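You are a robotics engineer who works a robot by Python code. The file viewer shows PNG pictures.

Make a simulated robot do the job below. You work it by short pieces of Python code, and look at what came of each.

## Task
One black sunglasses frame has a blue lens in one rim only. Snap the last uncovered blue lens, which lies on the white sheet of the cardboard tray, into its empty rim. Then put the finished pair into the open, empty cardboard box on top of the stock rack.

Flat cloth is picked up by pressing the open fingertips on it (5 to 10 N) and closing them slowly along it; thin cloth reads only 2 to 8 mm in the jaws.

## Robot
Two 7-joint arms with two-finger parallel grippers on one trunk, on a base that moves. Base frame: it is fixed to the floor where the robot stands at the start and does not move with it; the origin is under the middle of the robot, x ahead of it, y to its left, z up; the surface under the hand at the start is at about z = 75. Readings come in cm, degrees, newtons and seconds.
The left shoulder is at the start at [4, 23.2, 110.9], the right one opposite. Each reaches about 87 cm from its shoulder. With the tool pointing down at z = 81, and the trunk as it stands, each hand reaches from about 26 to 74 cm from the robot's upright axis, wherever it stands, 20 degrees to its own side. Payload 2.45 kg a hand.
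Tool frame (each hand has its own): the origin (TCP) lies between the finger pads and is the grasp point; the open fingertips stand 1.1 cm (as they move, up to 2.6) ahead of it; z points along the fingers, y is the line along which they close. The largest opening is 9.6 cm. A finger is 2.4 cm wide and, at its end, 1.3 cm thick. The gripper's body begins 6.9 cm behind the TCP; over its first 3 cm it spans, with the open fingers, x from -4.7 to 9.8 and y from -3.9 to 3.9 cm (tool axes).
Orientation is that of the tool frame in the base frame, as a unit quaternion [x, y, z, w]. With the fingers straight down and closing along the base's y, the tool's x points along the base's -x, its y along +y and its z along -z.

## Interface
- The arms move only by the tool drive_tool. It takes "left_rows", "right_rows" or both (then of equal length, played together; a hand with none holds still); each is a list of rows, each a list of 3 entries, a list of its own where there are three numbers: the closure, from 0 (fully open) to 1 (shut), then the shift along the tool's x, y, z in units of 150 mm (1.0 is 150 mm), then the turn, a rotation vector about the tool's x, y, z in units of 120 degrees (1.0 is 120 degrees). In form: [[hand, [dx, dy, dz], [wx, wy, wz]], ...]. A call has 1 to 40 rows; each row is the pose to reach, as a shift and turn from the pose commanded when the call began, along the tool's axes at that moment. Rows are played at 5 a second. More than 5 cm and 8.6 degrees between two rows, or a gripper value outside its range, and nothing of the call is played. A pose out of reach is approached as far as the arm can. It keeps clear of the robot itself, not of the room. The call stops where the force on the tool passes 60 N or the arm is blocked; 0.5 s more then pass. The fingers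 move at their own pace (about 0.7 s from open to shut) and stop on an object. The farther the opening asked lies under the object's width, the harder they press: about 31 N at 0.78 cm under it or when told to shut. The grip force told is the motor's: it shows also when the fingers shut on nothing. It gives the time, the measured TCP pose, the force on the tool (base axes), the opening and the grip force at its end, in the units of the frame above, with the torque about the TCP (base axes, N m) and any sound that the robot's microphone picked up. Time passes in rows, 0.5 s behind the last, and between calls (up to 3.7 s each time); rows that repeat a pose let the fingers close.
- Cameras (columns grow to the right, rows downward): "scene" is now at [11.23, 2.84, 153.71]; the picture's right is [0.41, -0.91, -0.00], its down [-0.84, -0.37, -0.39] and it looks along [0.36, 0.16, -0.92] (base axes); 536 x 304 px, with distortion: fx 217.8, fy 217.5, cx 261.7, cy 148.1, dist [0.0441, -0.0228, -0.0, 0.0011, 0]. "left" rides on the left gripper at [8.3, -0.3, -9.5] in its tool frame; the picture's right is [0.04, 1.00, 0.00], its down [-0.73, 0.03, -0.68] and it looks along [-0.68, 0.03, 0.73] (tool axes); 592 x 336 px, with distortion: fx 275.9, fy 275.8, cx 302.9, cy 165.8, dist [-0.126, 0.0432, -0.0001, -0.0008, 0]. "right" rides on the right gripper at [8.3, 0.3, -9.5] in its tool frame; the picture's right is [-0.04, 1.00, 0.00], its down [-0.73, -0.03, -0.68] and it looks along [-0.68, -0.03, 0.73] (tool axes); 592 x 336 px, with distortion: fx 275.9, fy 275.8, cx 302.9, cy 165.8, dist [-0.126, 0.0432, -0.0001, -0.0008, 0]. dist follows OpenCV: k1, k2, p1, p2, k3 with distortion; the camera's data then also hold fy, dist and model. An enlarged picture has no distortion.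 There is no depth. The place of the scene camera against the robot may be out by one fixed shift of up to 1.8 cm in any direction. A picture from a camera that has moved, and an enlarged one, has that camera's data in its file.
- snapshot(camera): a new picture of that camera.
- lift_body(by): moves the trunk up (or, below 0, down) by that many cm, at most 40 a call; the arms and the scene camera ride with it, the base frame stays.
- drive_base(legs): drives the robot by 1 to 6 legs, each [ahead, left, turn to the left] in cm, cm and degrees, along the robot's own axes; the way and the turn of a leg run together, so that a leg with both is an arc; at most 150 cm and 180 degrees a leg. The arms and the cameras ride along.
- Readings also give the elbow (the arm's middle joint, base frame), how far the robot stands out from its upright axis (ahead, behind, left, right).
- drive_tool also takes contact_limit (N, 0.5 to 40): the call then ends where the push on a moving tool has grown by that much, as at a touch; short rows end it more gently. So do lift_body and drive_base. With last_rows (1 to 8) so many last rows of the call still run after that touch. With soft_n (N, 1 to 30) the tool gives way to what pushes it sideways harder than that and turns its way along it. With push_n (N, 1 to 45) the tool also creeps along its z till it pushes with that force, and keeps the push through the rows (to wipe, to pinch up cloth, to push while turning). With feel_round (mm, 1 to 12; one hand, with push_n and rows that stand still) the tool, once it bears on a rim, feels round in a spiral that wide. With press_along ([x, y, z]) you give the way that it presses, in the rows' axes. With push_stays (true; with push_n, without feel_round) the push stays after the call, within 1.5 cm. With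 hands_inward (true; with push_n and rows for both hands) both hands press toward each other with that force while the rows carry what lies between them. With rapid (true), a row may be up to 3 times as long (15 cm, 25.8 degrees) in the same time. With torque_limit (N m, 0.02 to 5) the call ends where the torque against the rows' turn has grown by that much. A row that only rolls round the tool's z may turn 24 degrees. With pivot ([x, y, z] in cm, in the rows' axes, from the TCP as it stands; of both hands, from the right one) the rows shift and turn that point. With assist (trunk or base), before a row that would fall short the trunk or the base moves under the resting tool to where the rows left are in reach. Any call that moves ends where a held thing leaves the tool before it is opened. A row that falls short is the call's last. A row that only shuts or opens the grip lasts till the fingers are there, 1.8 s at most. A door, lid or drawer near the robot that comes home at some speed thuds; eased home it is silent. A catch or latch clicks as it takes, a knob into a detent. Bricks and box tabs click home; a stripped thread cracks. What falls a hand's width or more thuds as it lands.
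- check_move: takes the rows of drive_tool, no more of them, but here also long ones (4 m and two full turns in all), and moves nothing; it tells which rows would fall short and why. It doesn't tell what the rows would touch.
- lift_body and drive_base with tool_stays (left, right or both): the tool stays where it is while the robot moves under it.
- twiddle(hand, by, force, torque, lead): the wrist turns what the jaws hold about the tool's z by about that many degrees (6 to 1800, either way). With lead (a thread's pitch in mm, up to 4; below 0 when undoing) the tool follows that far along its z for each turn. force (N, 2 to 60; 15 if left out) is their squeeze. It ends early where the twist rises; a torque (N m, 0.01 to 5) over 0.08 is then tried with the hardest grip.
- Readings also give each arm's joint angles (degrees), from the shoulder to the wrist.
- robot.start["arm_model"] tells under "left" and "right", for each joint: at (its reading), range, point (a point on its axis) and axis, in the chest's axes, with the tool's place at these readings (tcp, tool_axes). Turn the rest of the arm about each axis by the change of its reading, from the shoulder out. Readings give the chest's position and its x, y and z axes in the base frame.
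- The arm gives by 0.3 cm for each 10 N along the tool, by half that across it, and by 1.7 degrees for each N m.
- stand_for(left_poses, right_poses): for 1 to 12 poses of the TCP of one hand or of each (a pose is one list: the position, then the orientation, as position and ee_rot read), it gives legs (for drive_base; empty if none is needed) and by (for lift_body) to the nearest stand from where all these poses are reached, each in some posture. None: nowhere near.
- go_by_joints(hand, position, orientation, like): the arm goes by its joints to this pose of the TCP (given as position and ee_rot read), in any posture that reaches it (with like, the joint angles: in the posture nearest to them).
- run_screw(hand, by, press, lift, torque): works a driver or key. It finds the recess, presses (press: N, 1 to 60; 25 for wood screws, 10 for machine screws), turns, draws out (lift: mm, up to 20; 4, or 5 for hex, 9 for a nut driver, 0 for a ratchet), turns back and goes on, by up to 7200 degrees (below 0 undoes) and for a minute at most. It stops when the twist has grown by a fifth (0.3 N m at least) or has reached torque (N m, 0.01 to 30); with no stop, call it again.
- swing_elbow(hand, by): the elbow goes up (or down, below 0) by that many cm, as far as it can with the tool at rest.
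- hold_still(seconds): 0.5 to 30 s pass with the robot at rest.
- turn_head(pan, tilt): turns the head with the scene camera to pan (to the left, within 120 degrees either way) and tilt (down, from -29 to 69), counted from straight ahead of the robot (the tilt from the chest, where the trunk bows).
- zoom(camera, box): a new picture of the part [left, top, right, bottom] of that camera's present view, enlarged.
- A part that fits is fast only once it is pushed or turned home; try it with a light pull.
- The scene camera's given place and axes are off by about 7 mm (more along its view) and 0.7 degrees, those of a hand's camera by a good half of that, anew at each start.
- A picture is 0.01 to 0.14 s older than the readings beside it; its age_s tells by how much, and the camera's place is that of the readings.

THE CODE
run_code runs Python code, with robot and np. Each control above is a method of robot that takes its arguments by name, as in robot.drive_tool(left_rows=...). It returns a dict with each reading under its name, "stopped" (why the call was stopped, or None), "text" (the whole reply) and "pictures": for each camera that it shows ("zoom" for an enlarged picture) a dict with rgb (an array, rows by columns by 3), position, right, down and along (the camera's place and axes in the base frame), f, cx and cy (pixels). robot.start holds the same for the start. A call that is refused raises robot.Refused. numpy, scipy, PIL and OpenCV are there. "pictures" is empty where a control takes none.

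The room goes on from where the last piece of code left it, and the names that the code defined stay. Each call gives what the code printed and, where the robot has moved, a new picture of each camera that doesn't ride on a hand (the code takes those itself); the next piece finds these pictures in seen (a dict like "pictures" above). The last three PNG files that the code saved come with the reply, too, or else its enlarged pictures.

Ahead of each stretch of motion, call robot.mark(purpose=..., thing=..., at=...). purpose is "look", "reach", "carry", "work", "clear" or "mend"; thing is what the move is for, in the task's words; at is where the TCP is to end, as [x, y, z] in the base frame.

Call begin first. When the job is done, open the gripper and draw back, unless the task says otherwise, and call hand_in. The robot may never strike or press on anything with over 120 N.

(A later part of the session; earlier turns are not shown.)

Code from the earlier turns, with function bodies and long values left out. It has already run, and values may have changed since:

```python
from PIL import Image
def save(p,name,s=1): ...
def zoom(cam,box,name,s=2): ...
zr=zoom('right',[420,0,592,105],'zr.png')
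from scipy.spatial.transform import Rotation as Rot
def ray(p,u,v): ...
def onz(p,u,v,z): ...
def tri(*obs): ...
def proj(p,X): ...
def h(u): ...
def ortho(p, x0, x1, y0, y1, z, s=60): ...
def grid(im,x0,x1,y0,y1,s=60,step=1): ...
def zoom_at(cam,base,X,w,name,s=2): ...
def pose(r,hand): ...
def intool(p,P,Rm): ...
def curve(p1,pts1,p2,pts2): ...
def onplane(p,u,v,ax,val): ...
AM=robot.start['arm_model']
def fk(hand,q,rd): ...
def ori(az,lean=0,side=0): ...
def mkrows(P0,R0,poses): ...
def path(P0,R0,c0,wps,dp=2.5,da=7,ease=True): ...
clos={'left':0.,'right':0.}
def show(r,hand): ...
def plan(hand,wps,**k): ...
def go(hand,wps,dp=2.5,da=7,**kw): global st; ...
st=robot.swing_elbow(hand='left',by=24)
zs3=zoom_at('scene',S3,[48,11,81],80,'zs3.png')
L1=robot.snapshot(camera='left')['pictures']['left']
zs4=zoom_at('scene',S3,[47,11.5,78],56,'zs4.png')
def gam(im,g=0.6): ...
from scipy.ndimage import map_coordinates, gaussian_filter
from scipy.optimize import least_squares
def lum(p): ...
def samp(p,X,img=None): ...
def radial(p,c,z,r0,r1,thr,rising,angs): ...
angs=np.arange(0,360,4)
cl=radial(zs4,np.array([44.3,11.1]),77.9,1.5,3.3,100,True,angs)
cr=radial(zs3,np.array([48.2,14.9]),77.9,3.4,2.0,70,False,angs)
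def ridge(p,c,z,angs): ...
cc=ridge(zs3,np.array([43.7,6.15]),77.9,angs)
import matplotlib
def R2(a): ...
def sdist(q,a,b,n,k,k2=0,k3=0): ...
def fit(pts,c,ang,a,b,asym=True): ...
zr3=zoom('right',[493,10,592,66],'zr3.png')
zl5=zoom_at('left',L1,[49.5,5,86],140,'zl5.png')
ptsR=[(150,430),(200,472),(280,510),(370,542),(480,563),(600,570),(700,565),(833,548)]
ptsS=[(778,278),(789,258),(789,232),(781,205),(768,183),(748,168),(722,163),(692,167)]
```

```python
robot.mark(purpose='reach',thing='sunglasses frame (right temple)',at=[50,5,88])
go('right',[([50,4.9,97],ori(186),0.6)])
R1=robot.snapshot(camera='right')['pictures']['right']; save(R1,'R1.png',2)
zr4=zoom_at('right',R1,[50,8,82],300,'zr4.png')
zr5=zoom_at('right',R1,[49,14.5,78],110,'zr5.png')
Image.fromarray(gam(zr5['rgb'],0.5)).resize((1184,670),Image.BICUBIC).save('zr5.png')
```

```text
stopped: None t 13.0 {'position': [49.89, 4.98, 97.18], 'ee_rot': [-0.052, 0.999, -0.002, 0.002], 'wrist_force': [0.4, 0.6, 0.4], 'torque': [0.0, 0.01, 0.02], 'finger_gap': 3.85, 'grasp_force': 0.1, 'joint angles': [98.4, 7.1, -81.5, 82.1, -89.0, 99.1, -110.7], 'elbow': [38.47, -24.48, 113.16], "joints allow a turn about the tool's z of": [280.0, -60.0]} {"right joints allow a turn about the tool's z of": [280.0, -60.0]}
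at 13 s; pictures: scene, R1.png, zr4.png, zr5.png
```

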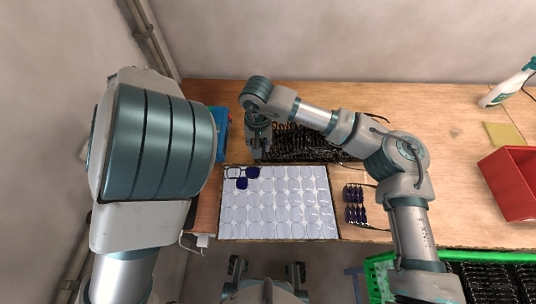

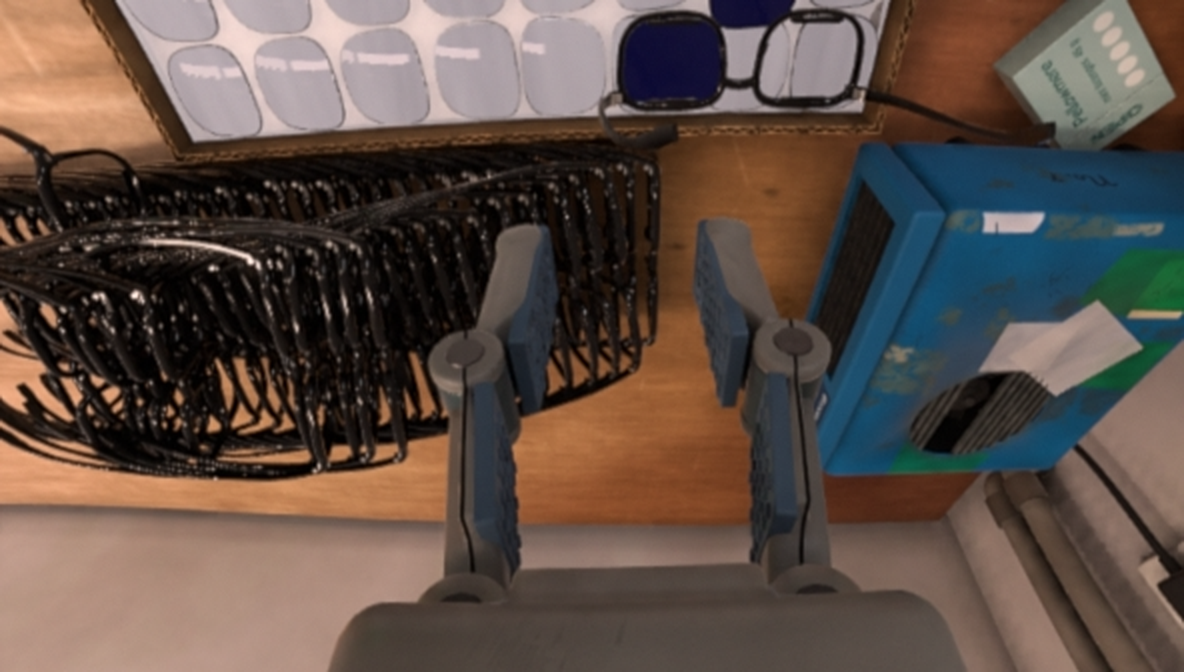

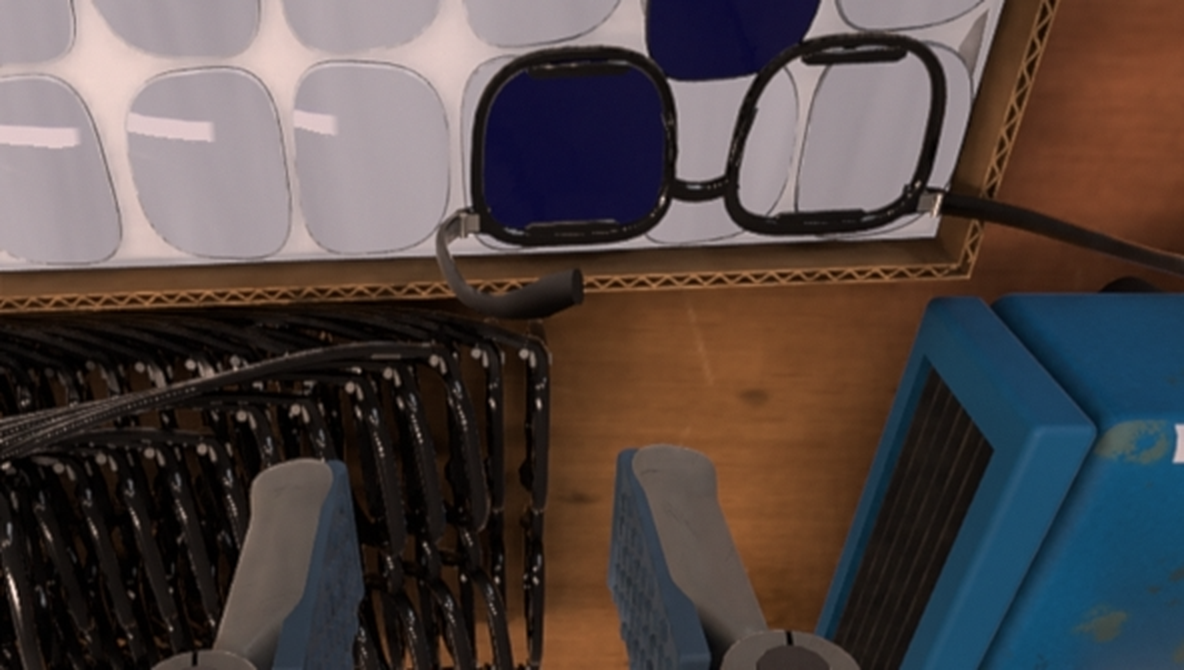

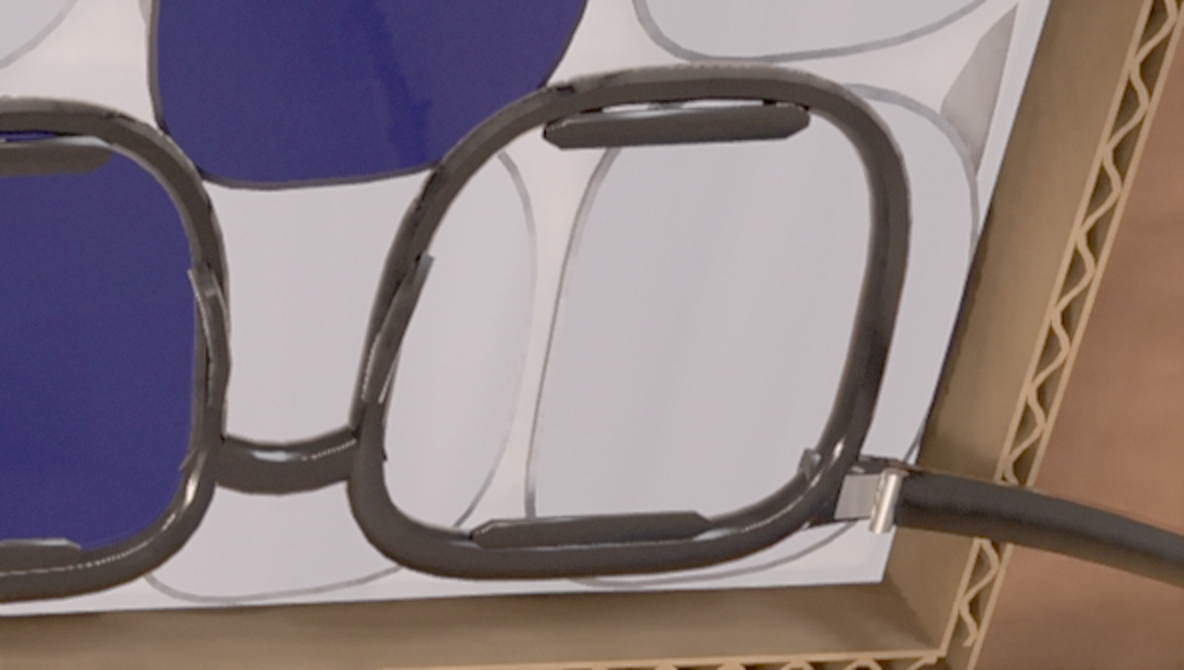

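```python
print('tip',tri((zr4,h(578),h(287)),(zr,h(833),h(548))),tri((zr4,h(578),h(287)),(zl5,h(477),h(603))))
print('hinge',tri((zr4,h(464),h(223)),(zl5,h(693),h(35))))
ptsL=[(688,60),(672,150),(650,240),(625,340),(595,440),(565,500),(525,560),(477,603)]
pts4=[(455,224),(444,240),(446,265),(460,290),(485,305),(520,303),(550,295),(578,287)]
TC=curve(zl5,ptsL,zr4,pts4); 
uu=np.array([np.cos(np.radians(6)),np.sin(np.radians(6)),0]); ww=np.array([-uu[1],uu[0],0])
print(np.c_[TC,(TC-[50,4.9,0])@uu,(TC-[50,4.9,0])@ww])
for n,a,b in [('sheet corner',(881,581),(617,585)),('bar b outer',(809,117),(649,134)),('bar b nose',(560,148),(373,194)),('bar t outer',(697,512),(443,540)),('hingeL',(885,502),(669,508)),('nosepad',(434,256),(214,318)),('tab',(808,451),(562,463)),('wall in',(938,650),(748,640))]:
    print(n,tri((zr5,h(a[0]),h(a[1])),(zr3,h(b[0]),h(b[1]))))
L2=robot.snapshot(camera='left')['pictures']['left']
zl6=zoom_at('left',L2,[50,5,97],160,'zl6.png')
print(tri((R1,h(1050),h(135)),(L1,h(588),h(378))))
```

```text
tip (array([47.75,  6.75, 91.79]), [0.06438246393058701, 0.0643824639305779]) (array([47.43,  6.63, 92.52]), [0.0402605226613759, 0.04026052266135844])
hinge (array([51.55,  5.38, 78.79]), [0.03488386078836499, 0.034883860788367374])
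[[51.51  5.07 79.22  1.52  0.01]
 [51.14  4.85 81.47  1.13 -0.16]
 [50.18  7.5  85.9   0.45  2.56]
 [49.87  6.52 87.33  0.04  1.62]
 [49.44  5.56 88.71 -0.49  0.71]
 [48.93  5.49 89.87 -1.    0.69]
 [48.29  5.69 91.17 -1.62  0.97]
 [47.48  6.48 92.44 -2.35  1.83]]
sheet corner (array([51.57, 19.23, 76.93]), [0.0917245229118308, 0.09172452291184202])
bar b outer (array([46.93, 16.46, 77.37]), [0.10608810282122218, 0.10608810282121112])
bar b nose (array([47.37, 14.03, 77.38]), [0.10544522640609359, 0.10544522640608119])
bar t outer (array([50.83, 16.67, 77.34]), [0.08303349758811268, 0.08303349758812155])
hingeL (array([50.44, 18.53, 77.76]), [0.09680685635892283, 0.09680685635891054])
nosepad (array([48.45, 13.01, 77.41]), [0.08608035094323797, 0.08608035094323825])
tab (array([50.23, 17.86, 76.92]), [0.09342886613970032, 0.09342886613969648])
wall in (array([51.51, 19.18, 78.86]), [0.16842363011081002, 0.16842363011081934])
(array([46.62, 17.66, 91.89]), [0.017474680382331197, 0.01747468038232628])
at 13 s; pictures: zl6.png
```

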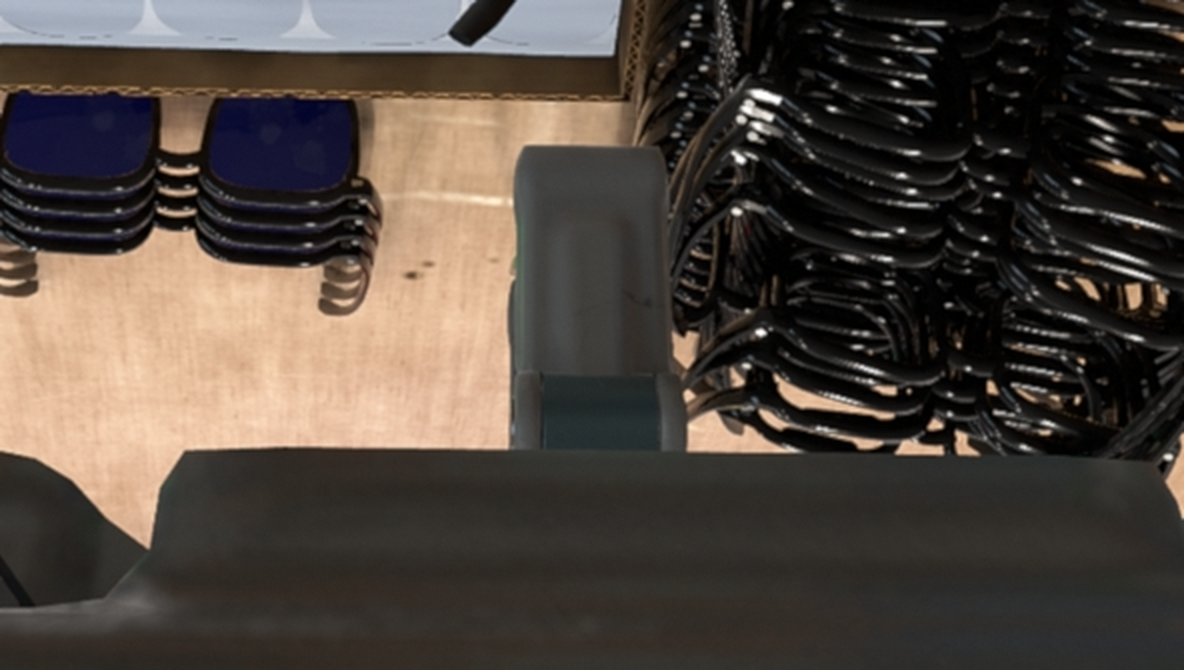

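```python
Pg=np.array([50.06,5.26,87.9]); Rg=ori(186,0,-7)
robot.mark(purpose='reach',thing='sunglasses frame (right temple)',at=Pg.tolist())
go('right',[([50,5.7,93.5],ori(186,0,-5),0.6),(Pg,Rg,0.68)],dp=2)
R2_=robot.snapshot(camera='right')['pictures']['right']; save(R2_,'R2.png',2)
L2=robot.snapshot(camera='left')['pictures']['left']
zl6=zoom_at('left',L2,[50,5,90],260,'zl6.png')
```

```text
stopped: None t 14.6 {'position': [50.03, 5.35, 87.93], 'ee_rot': [-0.052, 0.997, -0.061, 0.003], 'wrist_force': [0.1, 0.1, 0.2], 'torque': [-0.02, 0.0, -0.01], 'finger_gap': 3.17, 'grasp_force': 0.1, 'joint angles': [92.6, 3.5, -89.7, 79.2, -95.5, 95.9, -110.3], 'elbow': [38.46, -22.5, 109.24], "joints allow a turn about the tool's z of": [290.0, -60.0]} {"right joints allow a turn about the tool's z of": [290.0, -60.0]}
at 15 s; pictures: scene, R2.png, zl6.png
```

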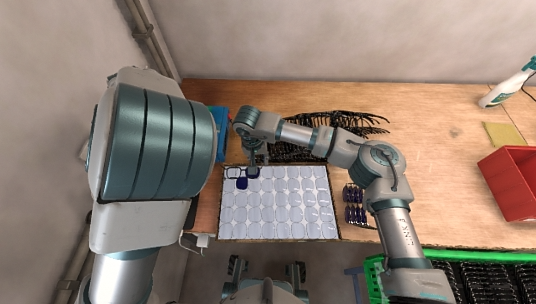

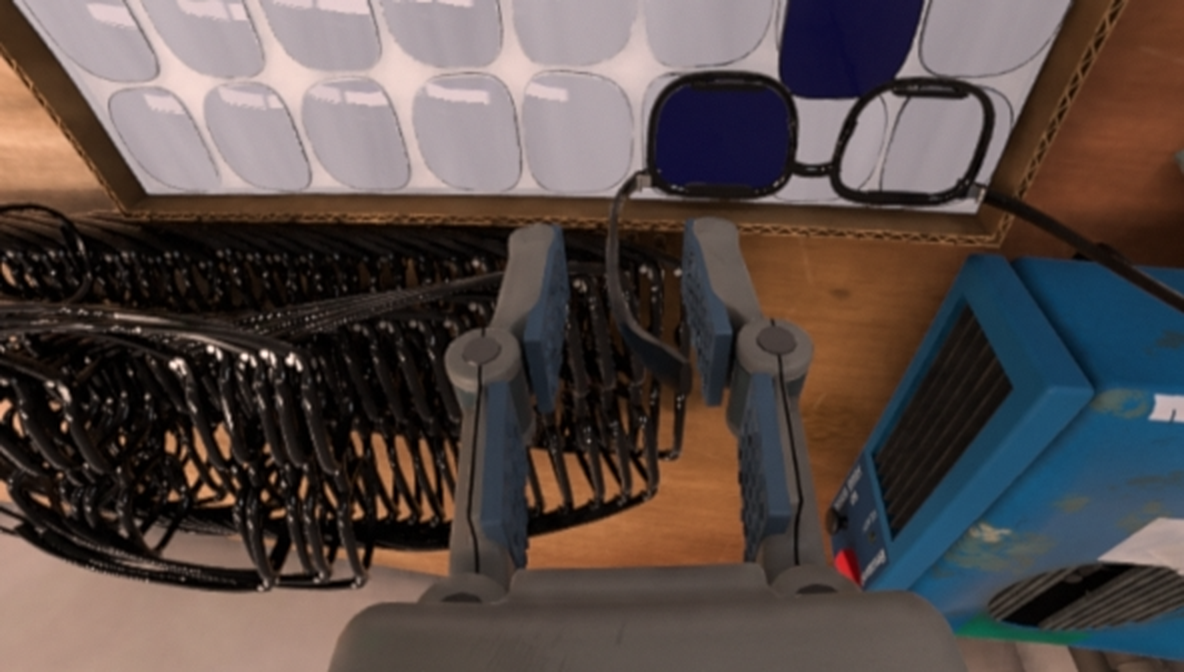

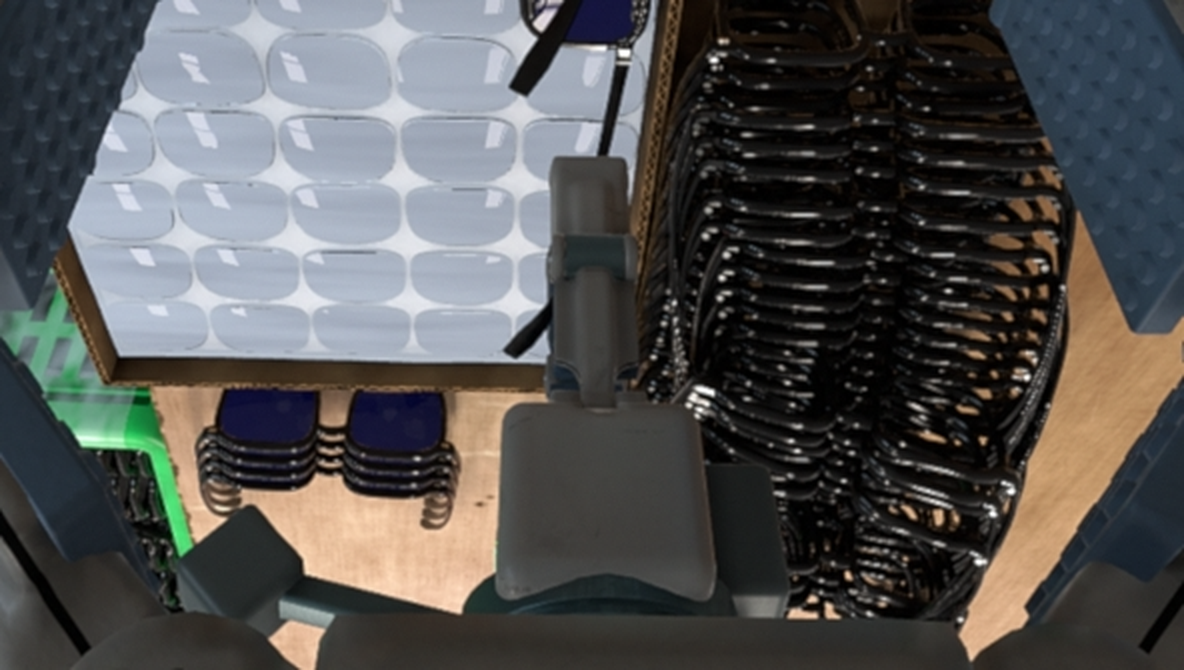

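```python
def grip(hand,c,n=1,**kw):
    global st
    st=robot.drive_tool(**{hand+'_rows':[[float(x),[0,0,0],[0,0,0]] for x in np.atleast_1d(c)]*n},**kw); clos[hand]=float(np.atleast_1d(c)[-1]); show(st,hand); return st
zr6=zoom_at('right',R2_,[49,11.5,78],220,'zr6.png')
grip('right',1.0)
robot.mark(purpose='carry',thing='sunglasses frame, off the lens and the tray wall',at=[43.3,-10.6,87.9])
P,Rr=pose(st,'right'); Pg=P.copy(); Rg=Rr
go('right',[(P+[0,0,1.5],Rr,1),(P+[-0.8,-1.5,3.3],Rr,1)],dp=1.2)
R3=robot.snapshot(camera='right')['pictures']['right']; save(R3,'R3.png',2)
L3=robot.snapshot(camera='left')['pictures']['left']
zl7=zoom_at('left',L3,[48,10,82],220,'zl7.png')
```

```text
stopped: None t 15.5 {'position': [50.07, 5.38, 87.93], 'ee_rot': [-0.052, 0.997, -0.062, 0.002], 'wrist_force': [-0.1, -0.3, -0.2], 'mean force': [-0.07, -0.01, -0.16], 'torque': [0.0, 0.04, -0.01], 'finger_gap': 0.32, 'grasp_force': 27.5, 'joint angles': [92.6, 3.4, -89.7, 79.0, -95.5, 96.0, -110.4], 'elbow': [38.46, -22.5, 109.24], "joints allow a turn about the tool's z of": [290.0, -60.0]} {'left_mean force': [0.02, 0.15, 0.17], 'right_mean force': [-0.07, -0.01, -0.16], "right joints allow a turn about the tool's z of": [290.0, -60.0]}
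stopped: None t 16.9 {'position': [49.2, 3.65, 91.19], 'ee_rot': [-0.052, 0.997, -0.061, 0.002], 'wrist_force': [0.5, -0.3, -1.2], 'torque': [-0.03, -0.02, -0.03], 'finger_gap': 0.32, 'grasp_force': 27.9, 'joint angles': [95.3, 6.5, -87.7, 83.7, -93.0, 98.7, -108.9], 'elbow': [38.25, -24.01, 111.14], "joints allow a turn about the tool's z of": [280.0, -60.0]} {"right joints allow a turn about the tool's z of": [280.0, -60.0]}
at 17 s; pictures: scene, zr6.png, R3.png, zl7.png
```

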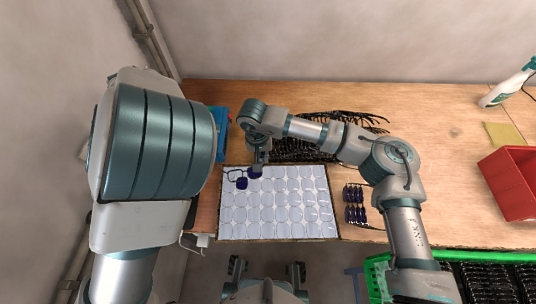

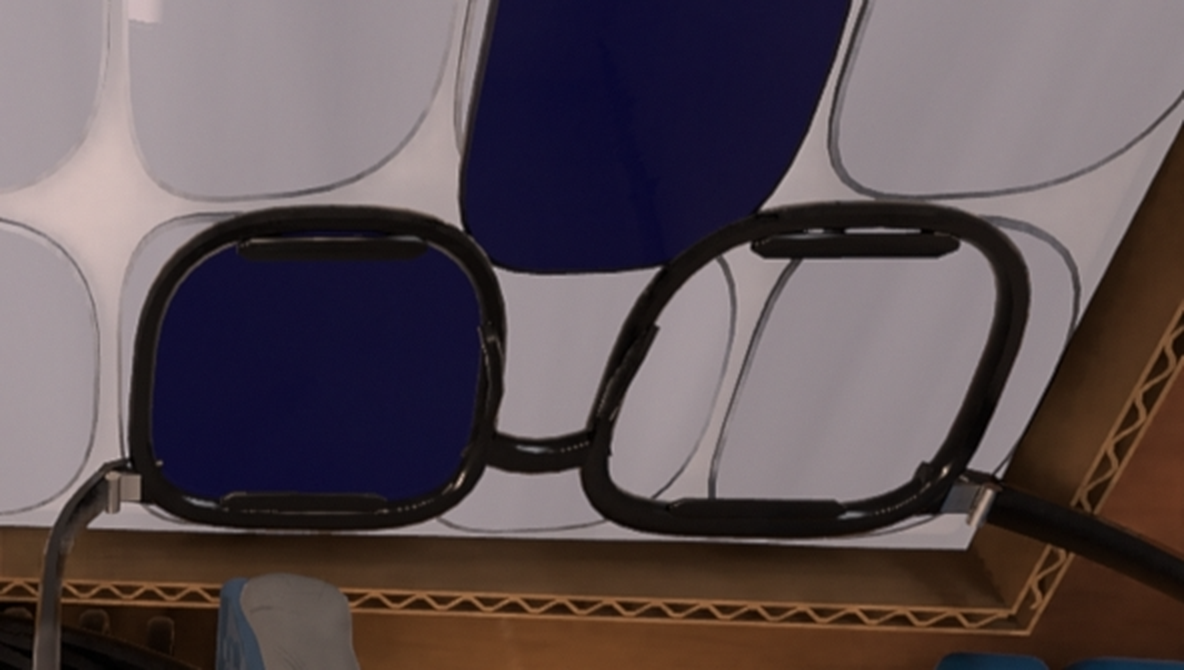

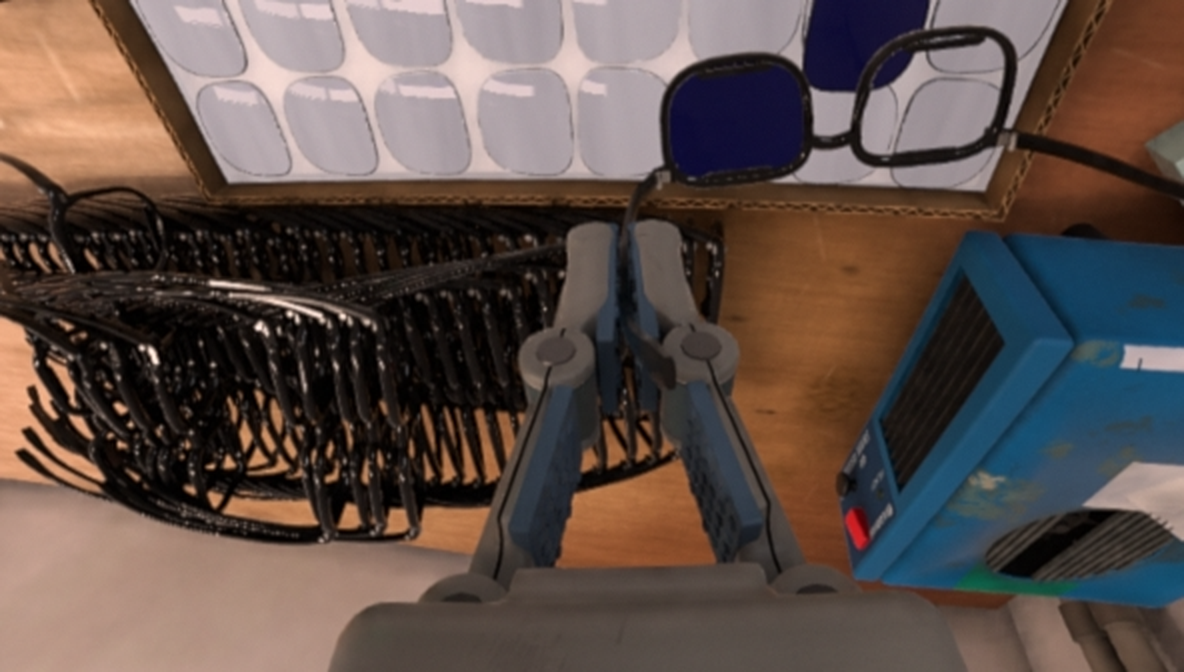

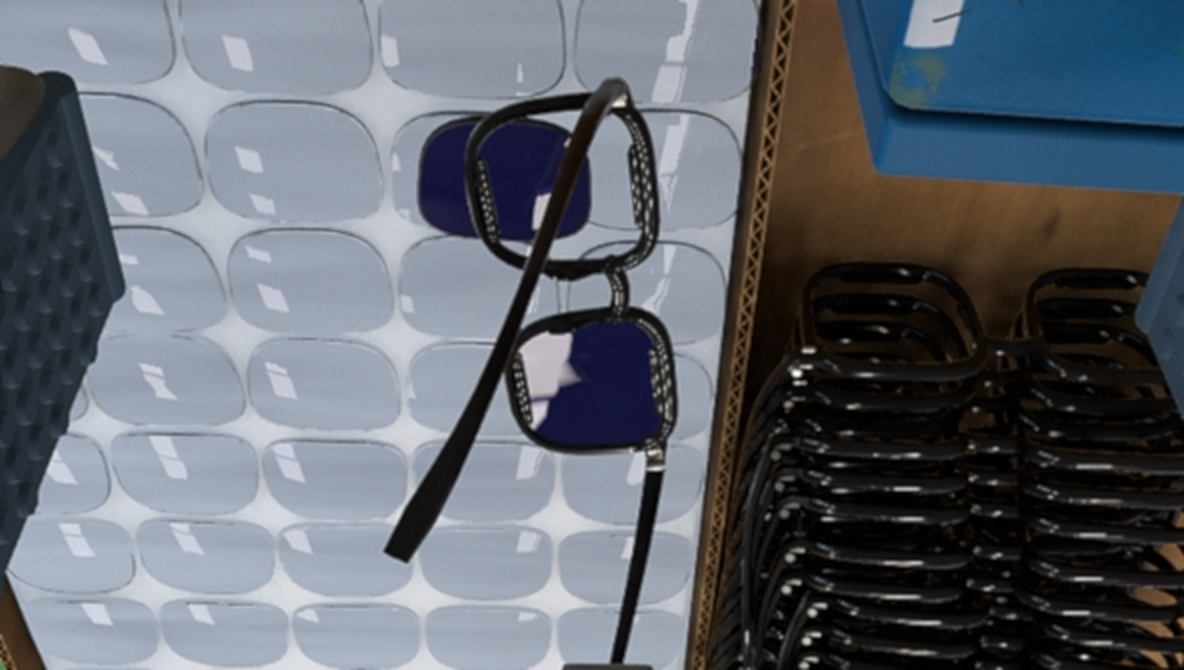

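```python
zr7=zoom_at('right',R3,[48,10,81.5],220,'zr7.png')
zl8=zoom_at('left',L3,[48,10,81.5],190,'zl8.png')
print(tri((R3,h(663),h(177)),(zl7,h(655),h(461))),tri((R3,h(1010),h(140)),(zl7,h(617),h(95))))
print(tri((R3,h(735),h(66)),(zl7,h(521),h(385))),tri((R3,h(730),h(175)),(zl7,h(660),h(385))),tri((R3,h(950),h(43)),(zl7,h(486),h(200))),tri((R3,h(920),h(155)),(zl7,h(638),h(187))))
```

```text
(array([50.52,  4.73, 81.92]), [0.04741334438816321, 0.04741334438814788]) (array([47.72, 17.13, 80.65]), [0.00017027994943656232, 0.00017027994943570444])
(array([46.34,  6.66, 81.13]), [0.10283511434740229, 0.10283511434738332]) (array([50.37,  7.27, 81.18]), [0.03732707735995716, 0.03732707735995318]) (array([44.76, 13.44, 80.87]), [0.0719926721504987, 0.07199267215048807]) (array([48.74, 14.19, 80.6 ]), [0.06541388020693409, 0.06541388020694253])
at 17 s; pictures: zr7.png, zl8.png
```

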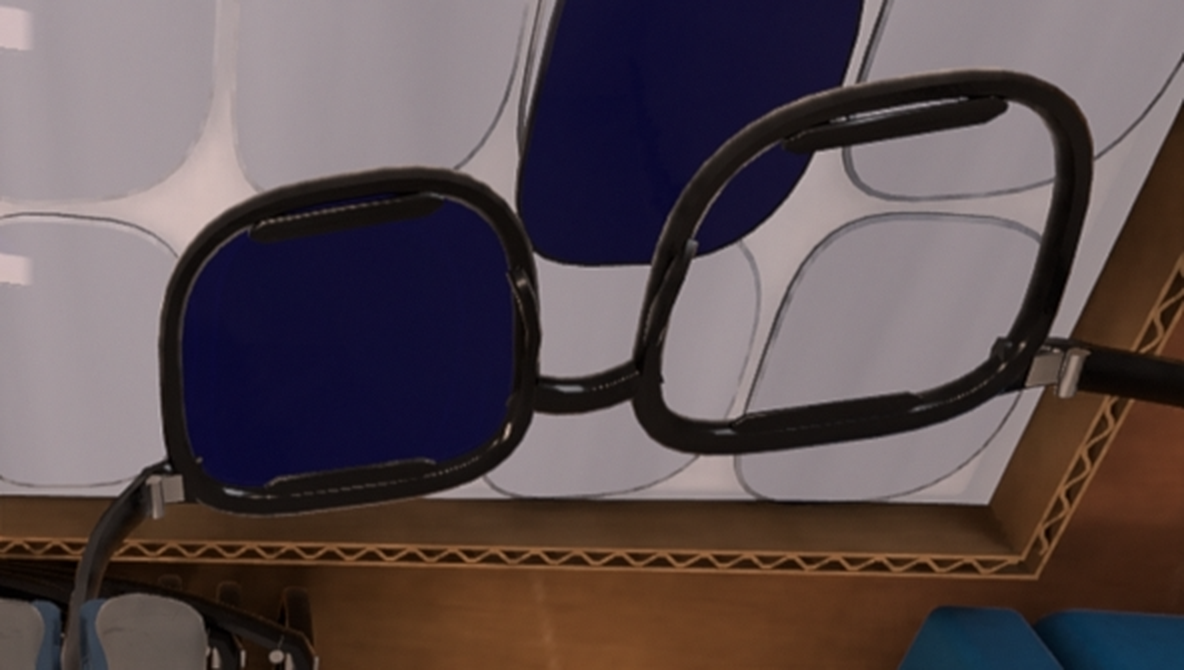

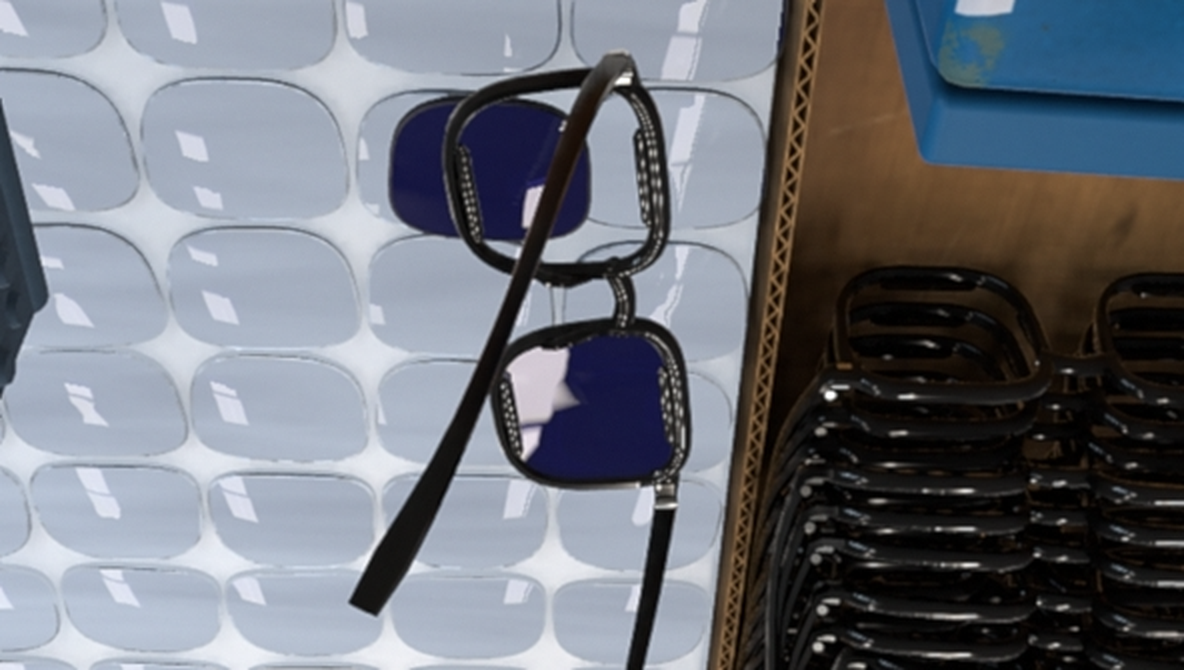

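```python
Rz=lambda a:Rot.from_rotvec([0,0,np.radians(a)])
Rs=Rz(-7)*Rg
go('right',[([44,-9,90.6],Rs,1),([43.3,-10.6,88.7],Rs,1)],dp=2.5)
go('right',[([43.3,-10.6,87.95],Rs,1)],dp=0.3,contact_limit=3)
R4=robot.snapshot(camera='right')['pictures']['right']; save(R4,'R4.png',2)
L4=robot.snapshot(camera='left')['pictures']['left']
zl9=zoom_at('left',L4,[42,-4,79],150,'zl9.png')
zl10=zoom_at('left',L4,[45.3,11.6,77.7],98,'zl10.png')
```

```text
stopped: None t 19.4 {'position': [43.49, -10.52, 88.76], 'ee_rot': [0.008, 0.998, -0.061, -0.003], 'wrist_force': [0.2, 0.1, 0.1], 'torque': [-0.03, 0.01, 0.03], 'finger_gap': 0.32, 'grasp_force': 27.8, 'joint angles': [91.9, 31.6, -88.2, 112.0, -93.9, 97.9, -98.9], 'elbow': [34.66, -38.55, 108.93], "joints allow a turn about the tool's z of": [270.0, -70.0]} {"right joints allow a turn about the tool's z of": [270.0, -70.0]}
stopped: None t 20.7 {'position': [43.22, -10.55, 87.82], 'ee_rot': [0.008, 0.998, -0.061, -0.002], 'wrist_force': [-0.3, 0.2, -0.2], 'torque': [-0.02, 0.01, 0.01], 'finger_gap': 0.32, 'grasp_force': 27.3, 'joint angles': [91.1, 31.9, -88.7, 112.5, -94.9, 97.2, -98.6], 'elbow': [34.53, -38.96, 108.61], "joints allow a turn about the tool's z of": [270.0, -70.0]} {"right joints allow a turn about the tool's z of": [270.0, -70.0]}
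at 21 s; pictures: scene, R4.png, zl9.png, zl10.png
```

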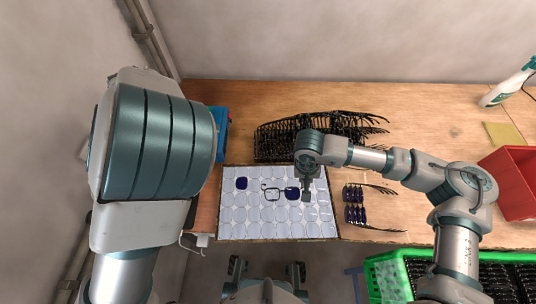

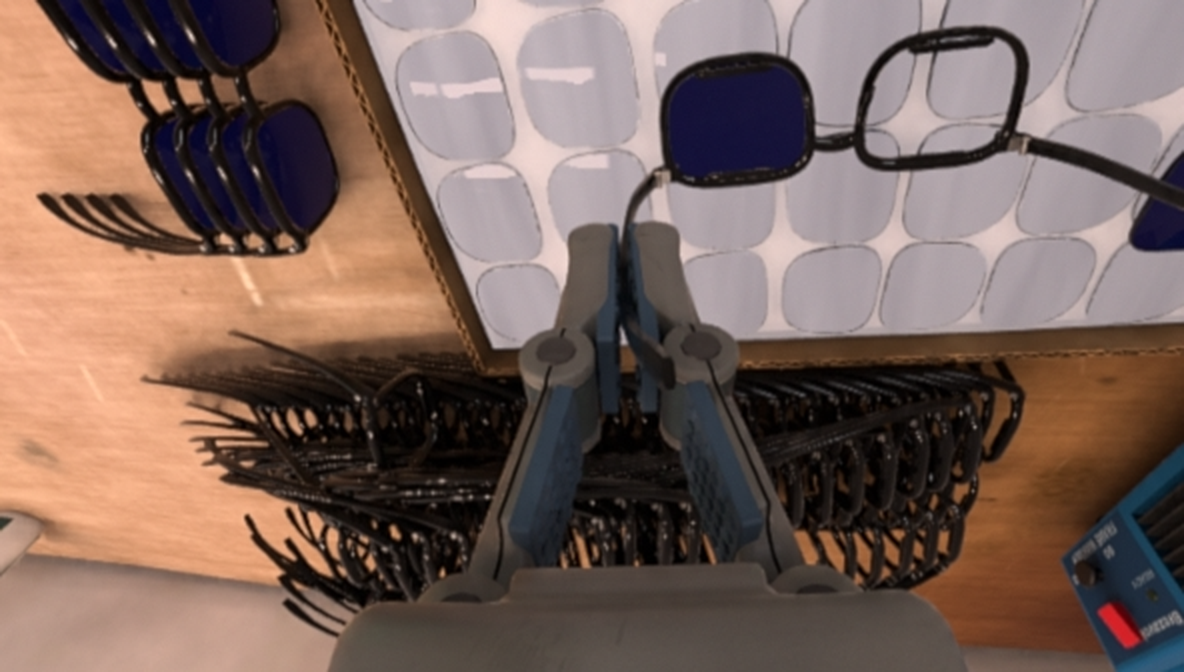

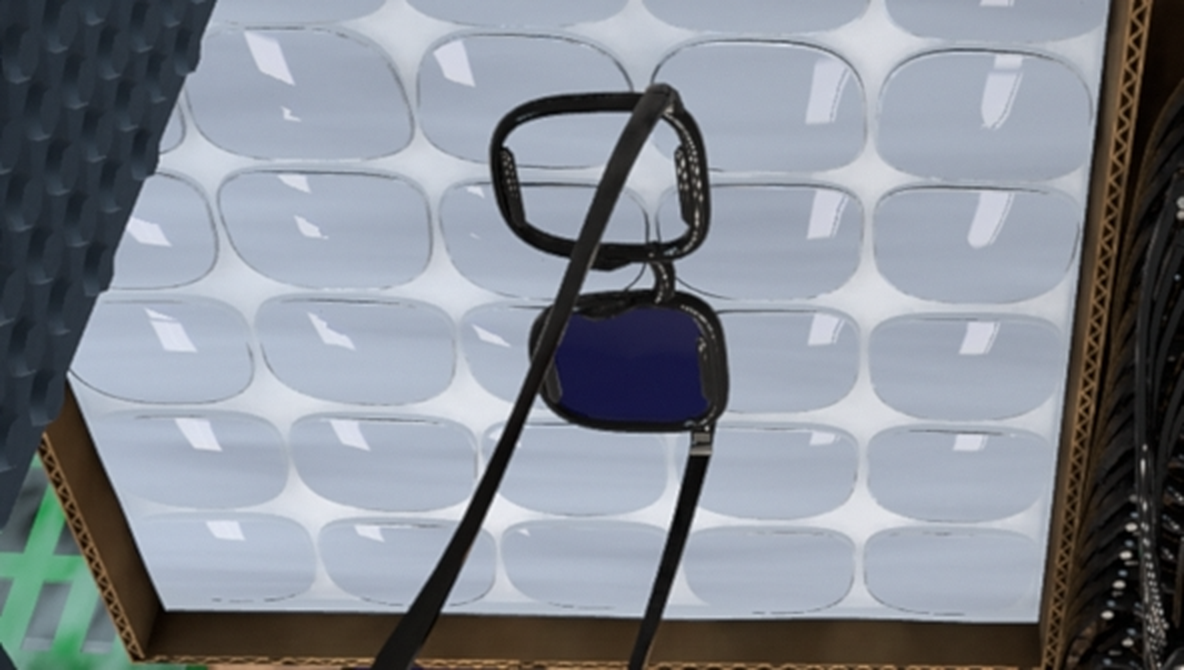

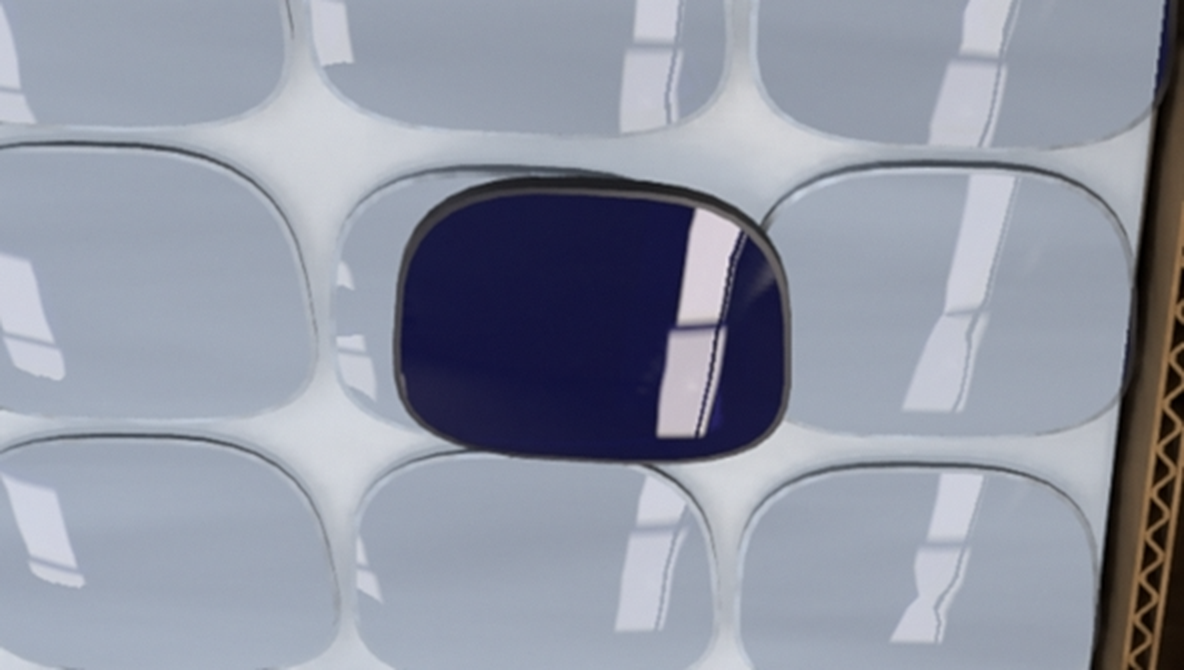

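```python
def track(hand,q,poses,rd):
    q=np.array(q,float); rng=np.array(AM[hand]['range'],float); out=[]
    for P,Rr,_ in poses:
        q0=q.copy()
        def res(x):
            pts,t,M=fk(hand,x,rd)
            return np.r_[(t-P),np.degrees((Rot.from_matrix(M)*Rr.inv()).as_rotvec())*0.5,(x-q0)*0.02]
        s=least_squares(res,np.clip(q,rng[:,0]+.01,rng[:,1]-.01),bounds=(rng[:,0],rng[:,1]),max_nfev=15); q=s.x
        out.append((q.copy(),fk(hand,q,rd)[0][3],np.abs(s.fun[:6]).max()))
    return out
def pred(hand,wps,every=4):
    P0,R0=pose(st,hand); ps=path(P0,R0,0,wps,dp=4,da=10); o=track(hand,st[hand+'_joint angles'],ps,st)
    for i in list(range(every-1,len(o)-1,every))+[len(o)-1]: print(np.round(ps[i][0]),np.round(o[i][0]),np.round(o[i][1]),round(o[i][2],2))
Rx=lambda a:Rot.from_rotvec([np.radians(a),0,0]); Ry=lambda a:Rot.from_rotvec([0,np.radians(a),0])
RLh=Rx(-90)*ori(90); RRh=Rx(90)*ori(180)
print(RLh.as_matrix(),RRh.as_matrix())
wl=[([45.3,11.7,88],ori(95),0.3),([45.3,11.7,80],ori(95),0.3),([45.3,11.7,97],ori(95),0.3),([46,2,106],RLh,0.3)]
pred('left',wl,3)
wr=[([43.3,-9.6,97],Rs,0.6),([46,-8,106],RRh,0.3),([46,-2.5,106],RRh,0.3),([46,-10,106],RRh,0.3),([42,-1,100],ori(96,6),0.3),([42,-1,80],ori(96,6),0.3)]
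pred('right',wr)
print(robot.check_move(left_rows=plan('left',wl,dp=4,da=8))['text'])
for z in (77.3,77.6,77.9):
    c=radial(zl10,np.array([45.3,11.6]),z,3.2,1.6,70,False,angs); print(z,fit(c,[45.3,11.6],-85,2.6,2.24,False))
```

```text
[[ 0.  1.  0.]
 [ 0.  0. -1.]
 [-1.  0. -0.]] [[-1.  0.  0.]
 [ 0.  0.  1.]
 [ 0.  1. -0.]]
[46. 18. 97.] [ 142.  -23.  147.  101. -129.  -67. -129.] [ 28.  11. 133.] 6.83
[45. 12. 89.] [ 128.  -23.  147.   92. -121.  -67. -128.] [ 33.  11. 126.] 9.81
[45. 12. 81.] [ 118.  -23.  147.   88. -116.  -62. -130.] [ 35.  11. 121.] 9.17
[45. 12. 96.] [ 137.  -23.  147.   91. -128.  -75. -124.] [ 30.  11. 130.] 9.78
[ 45.  11. 101.] [ 145.  -23.  147.  103. -113.  -84. -137.] [ 27.  11. 134.] 6.6
[ 46.   8. 104.] [ 142.  -23.  147.  107.  -96. -102. -145.] [ 28.  11. 133.] 4.23
[ 46.   3. 106.] [ 134.  -23.  147.  103.  -78. -115. -146.] [ 31.  11. 129.] 5.65
[ 46.   2. 106.] [ 132.  -23.  147.  100.  -75. -115. -143.] [ 31.  11. 128.] 5.84
[43. -9. 99.] [  97.   35.  -77.  111.  -83.   98. -101.] [ 34. -40. 113.] 0.01
[ 45.  -9. 104.] [  83.   50.  -61.  113.  -70.   72. -117.] [ 28. -48. 107.] 0.01
[ 46.  -8. 106.] [  56.   51.  -43.  111.  -47.   51. -145.] [ 23. -49.  98.] 0.02
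[ 46. -10. 106.] [  49.   51.  -37.  110.  -41.   51. -152.] [ 22. -49.  96.] 0.01
[ 45.  -7. 105.] [ 74.  58. -58. 125. -80.  46. -81.] [ 24. -51. 105.] 0.05
[ 43.  -3. 103.] [ 94.  39. -70. 123. -92.  77. -31.] [ 33. -43. 111.] 0.01
[42. -1. 99.] [ 99.  23. -80. 107. -82.  94. -11.] [ 37. -34. 114.] 0.0
[42. -1. 83.] [  85.   24.  -91.  108. -100.   82.  -12.] [ 36. -34. 105.] 0.01
[42. -1. 80.] [  83.   23.  -93.  106. -102.   80.  -12.] [ 36. -34. 104.] 0.0
left hand would fall short: row 1, 2, 3, 4, 5, 6, 7, 8, 9, 10, 11, 12, 13, 14, 15, 16, 17, 18, 19, 20, 21, 22, 23, 24, 25 (row 1: joint 2, 3 at its end (1 is at the shoulder); short by 2.3 cm and 0.0 degrees; another posture of the arm reaches the last pose; with assist the robot looks for a place from which the rows are in reach)
code14:6: RuntimeWarning: overflow encountered in power
  f=(np.abs(u2/b)**n+np.abs(w2/a)**n)**(1/n)
code14:7: RuntimeWarning: divide by zero encountered in divide
  return (1-1/f)*np.hypot(u,w)
77.3 (array([ 45.24,  11.48, -85.51,   2.48,   2.31,   3.34,   0.08]), np.float64(0.008537253378019846))
77.6 (array([ 45.23,  11.72, -85.49,   2.46,   2.29,   3.32,   0.08]), np.float64(0.007470678198431116))
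77.9 (array([ 45.23,  11.96, -85.46,   2.43,   2.27,   3.35,   0.08]), np.float64(0.0068924734775801764))
at 21 s; pictures: scene
```

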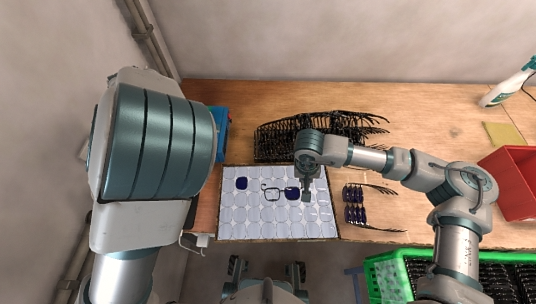

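```python
robot.mark(purpose='clear',thing='sunglasses frame',at=[43.2,-10.5,107.8])
grip('right',[0.85,0.7,0.5])
R5=robot.snapshot(camera='right')['pictures']['right']; save(R5,'R5.png',2)
```

```text
stopped: None t 22.2 {'position': [43.2, -10.57, 87.84], 'ee_rot': [0.007, 0.998, -0.064, 0.001], 'wrist_force': [-0.5, 0.5, 0.1], 'mean force': [0.22, -0.02, -0.28], 'torque': [-0.01, -0.03, 0.0], 'finger_gap': 4.78, 'grasp_force': 0.0, 'joint angles': [91.3, 31.8, -88.9, 112.8, -95.2, 97.4, -98.2], 'elbow': [34.57, -38.85, 108.54], "joints allow a turn about the tool's z of": [270.0, -70.0]} {'left_mean force': [0.16, 0.06, 0.13], 'right_mean force': [0.22, -0.02, -0.28], "right joints allow a turn about the tool's z of": [270.0, -70.0]}
at 22 s; pictures: scene, R5.png
```

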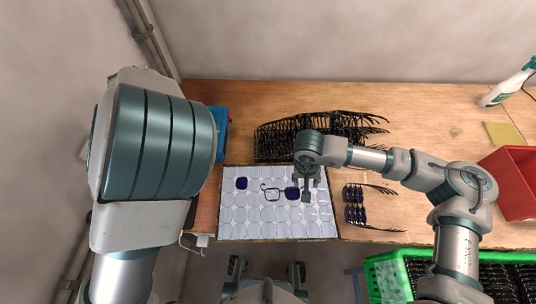

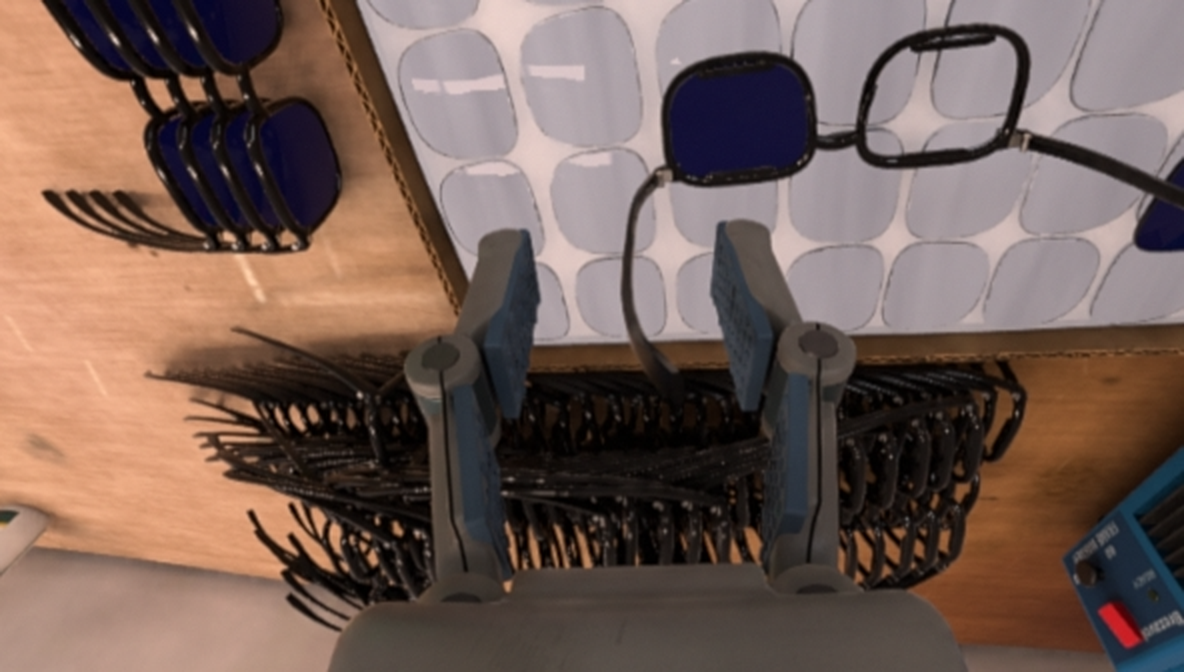

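```python
zr8=zoom_at('right',R5,[42,-1,77.7],130,'zr8.png')
st=robot.lift_body(by=20); print(st['text'])
for tgt in ([60,30,108],[62,30,104],[62,31,112]):
    w=[(tgt,ori(95),0.28)]
    pred('left',w,3); print(robot.check_move(left_rows=plan('left',w))['text'])
```

```text
t: 25.2
left_position: [45.96, 29.82, 121.26]
left_ee_rot: [0.674, 0.739, -0.001, 0.0]
left_wrist_force: [-0.9, 1.3, -0.1]
left_torque: [0.01, -0.01, -0.02]
left_finger_gap: 9.61
left_grasp_force: 0.0
left_joint angles: [143.4, -23.7, 144.4, 104.7, -135.8, -61.3, -129.4]
left_elbow: [23.1, 11.18, 155.15]
right_position: [43.15, -10.55, 107.92]
right_ee_rot: [0.007, 0.998, -0.064, 0.001]
right_wrist_force: [0.3, -0.4, 0.8]
right_torque: [0.01, 0.0, 0.01]
right_finger_gap: 4.78
right_grasp_force: 0.2
right_joint angles: [82.7, 30.7, -85.1, 108.6, -97.6, 100.0, -101.8]
right_elbow: [32.89, -38.37, 127.36]
trunk travel left (down, up): [-47.7, 9.0]
robot x, y, heading: [0.13, 0.29, -0.0]
stands out: [53.0, 27.6, 40.6, 44.5]
chest position: [0.69, 0.01, 130.88]
chest axes: [[1.0, 0.0, -0.0078], [0.0, 1.0, 0.0004], [0.0078, -0.0004, 1.0]]
head pan, tilt: [5.1, 58.1]
[ 53.  30. 115.] [ 129.  -19.  145.   89. -134.  -59. -124.] [ 30.  14. 150.] 0.01
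[ 60.  30. 108.] [ 113.  -13.  144.   67. -135.  -61. -116.] [ 34.  17. 142.] 0.01
every row is in reach
[ 53.  30. 114.] [ 129.  -19.  145.   90. -134.  -58. -124.] [ 30.  14. 150.] 0.01
[ 61.  30. 105.] [ 110.  -12.  144.   64. -135.  -60. -115.] [ 35.  18. 140.] 0.02
[ 62.  30. 104.] [ 106.  -11.  143.   59. -135.  -61. -113.] [ 35.  19. 138.] 0.02
every row is in reach
[ 54.  30. 117.] [ 129.  -18.  144.   85. -136.  -63. -122.] [ 30.  14. 150.] 0.01
[ 62.  31. 112.] [ 114.  -11.  142.   59. -137.  -68. -113.] [ 34.  19. 142.] 0.02
every row is in reach
at 25 s; pictures: scene, zr8.png
```

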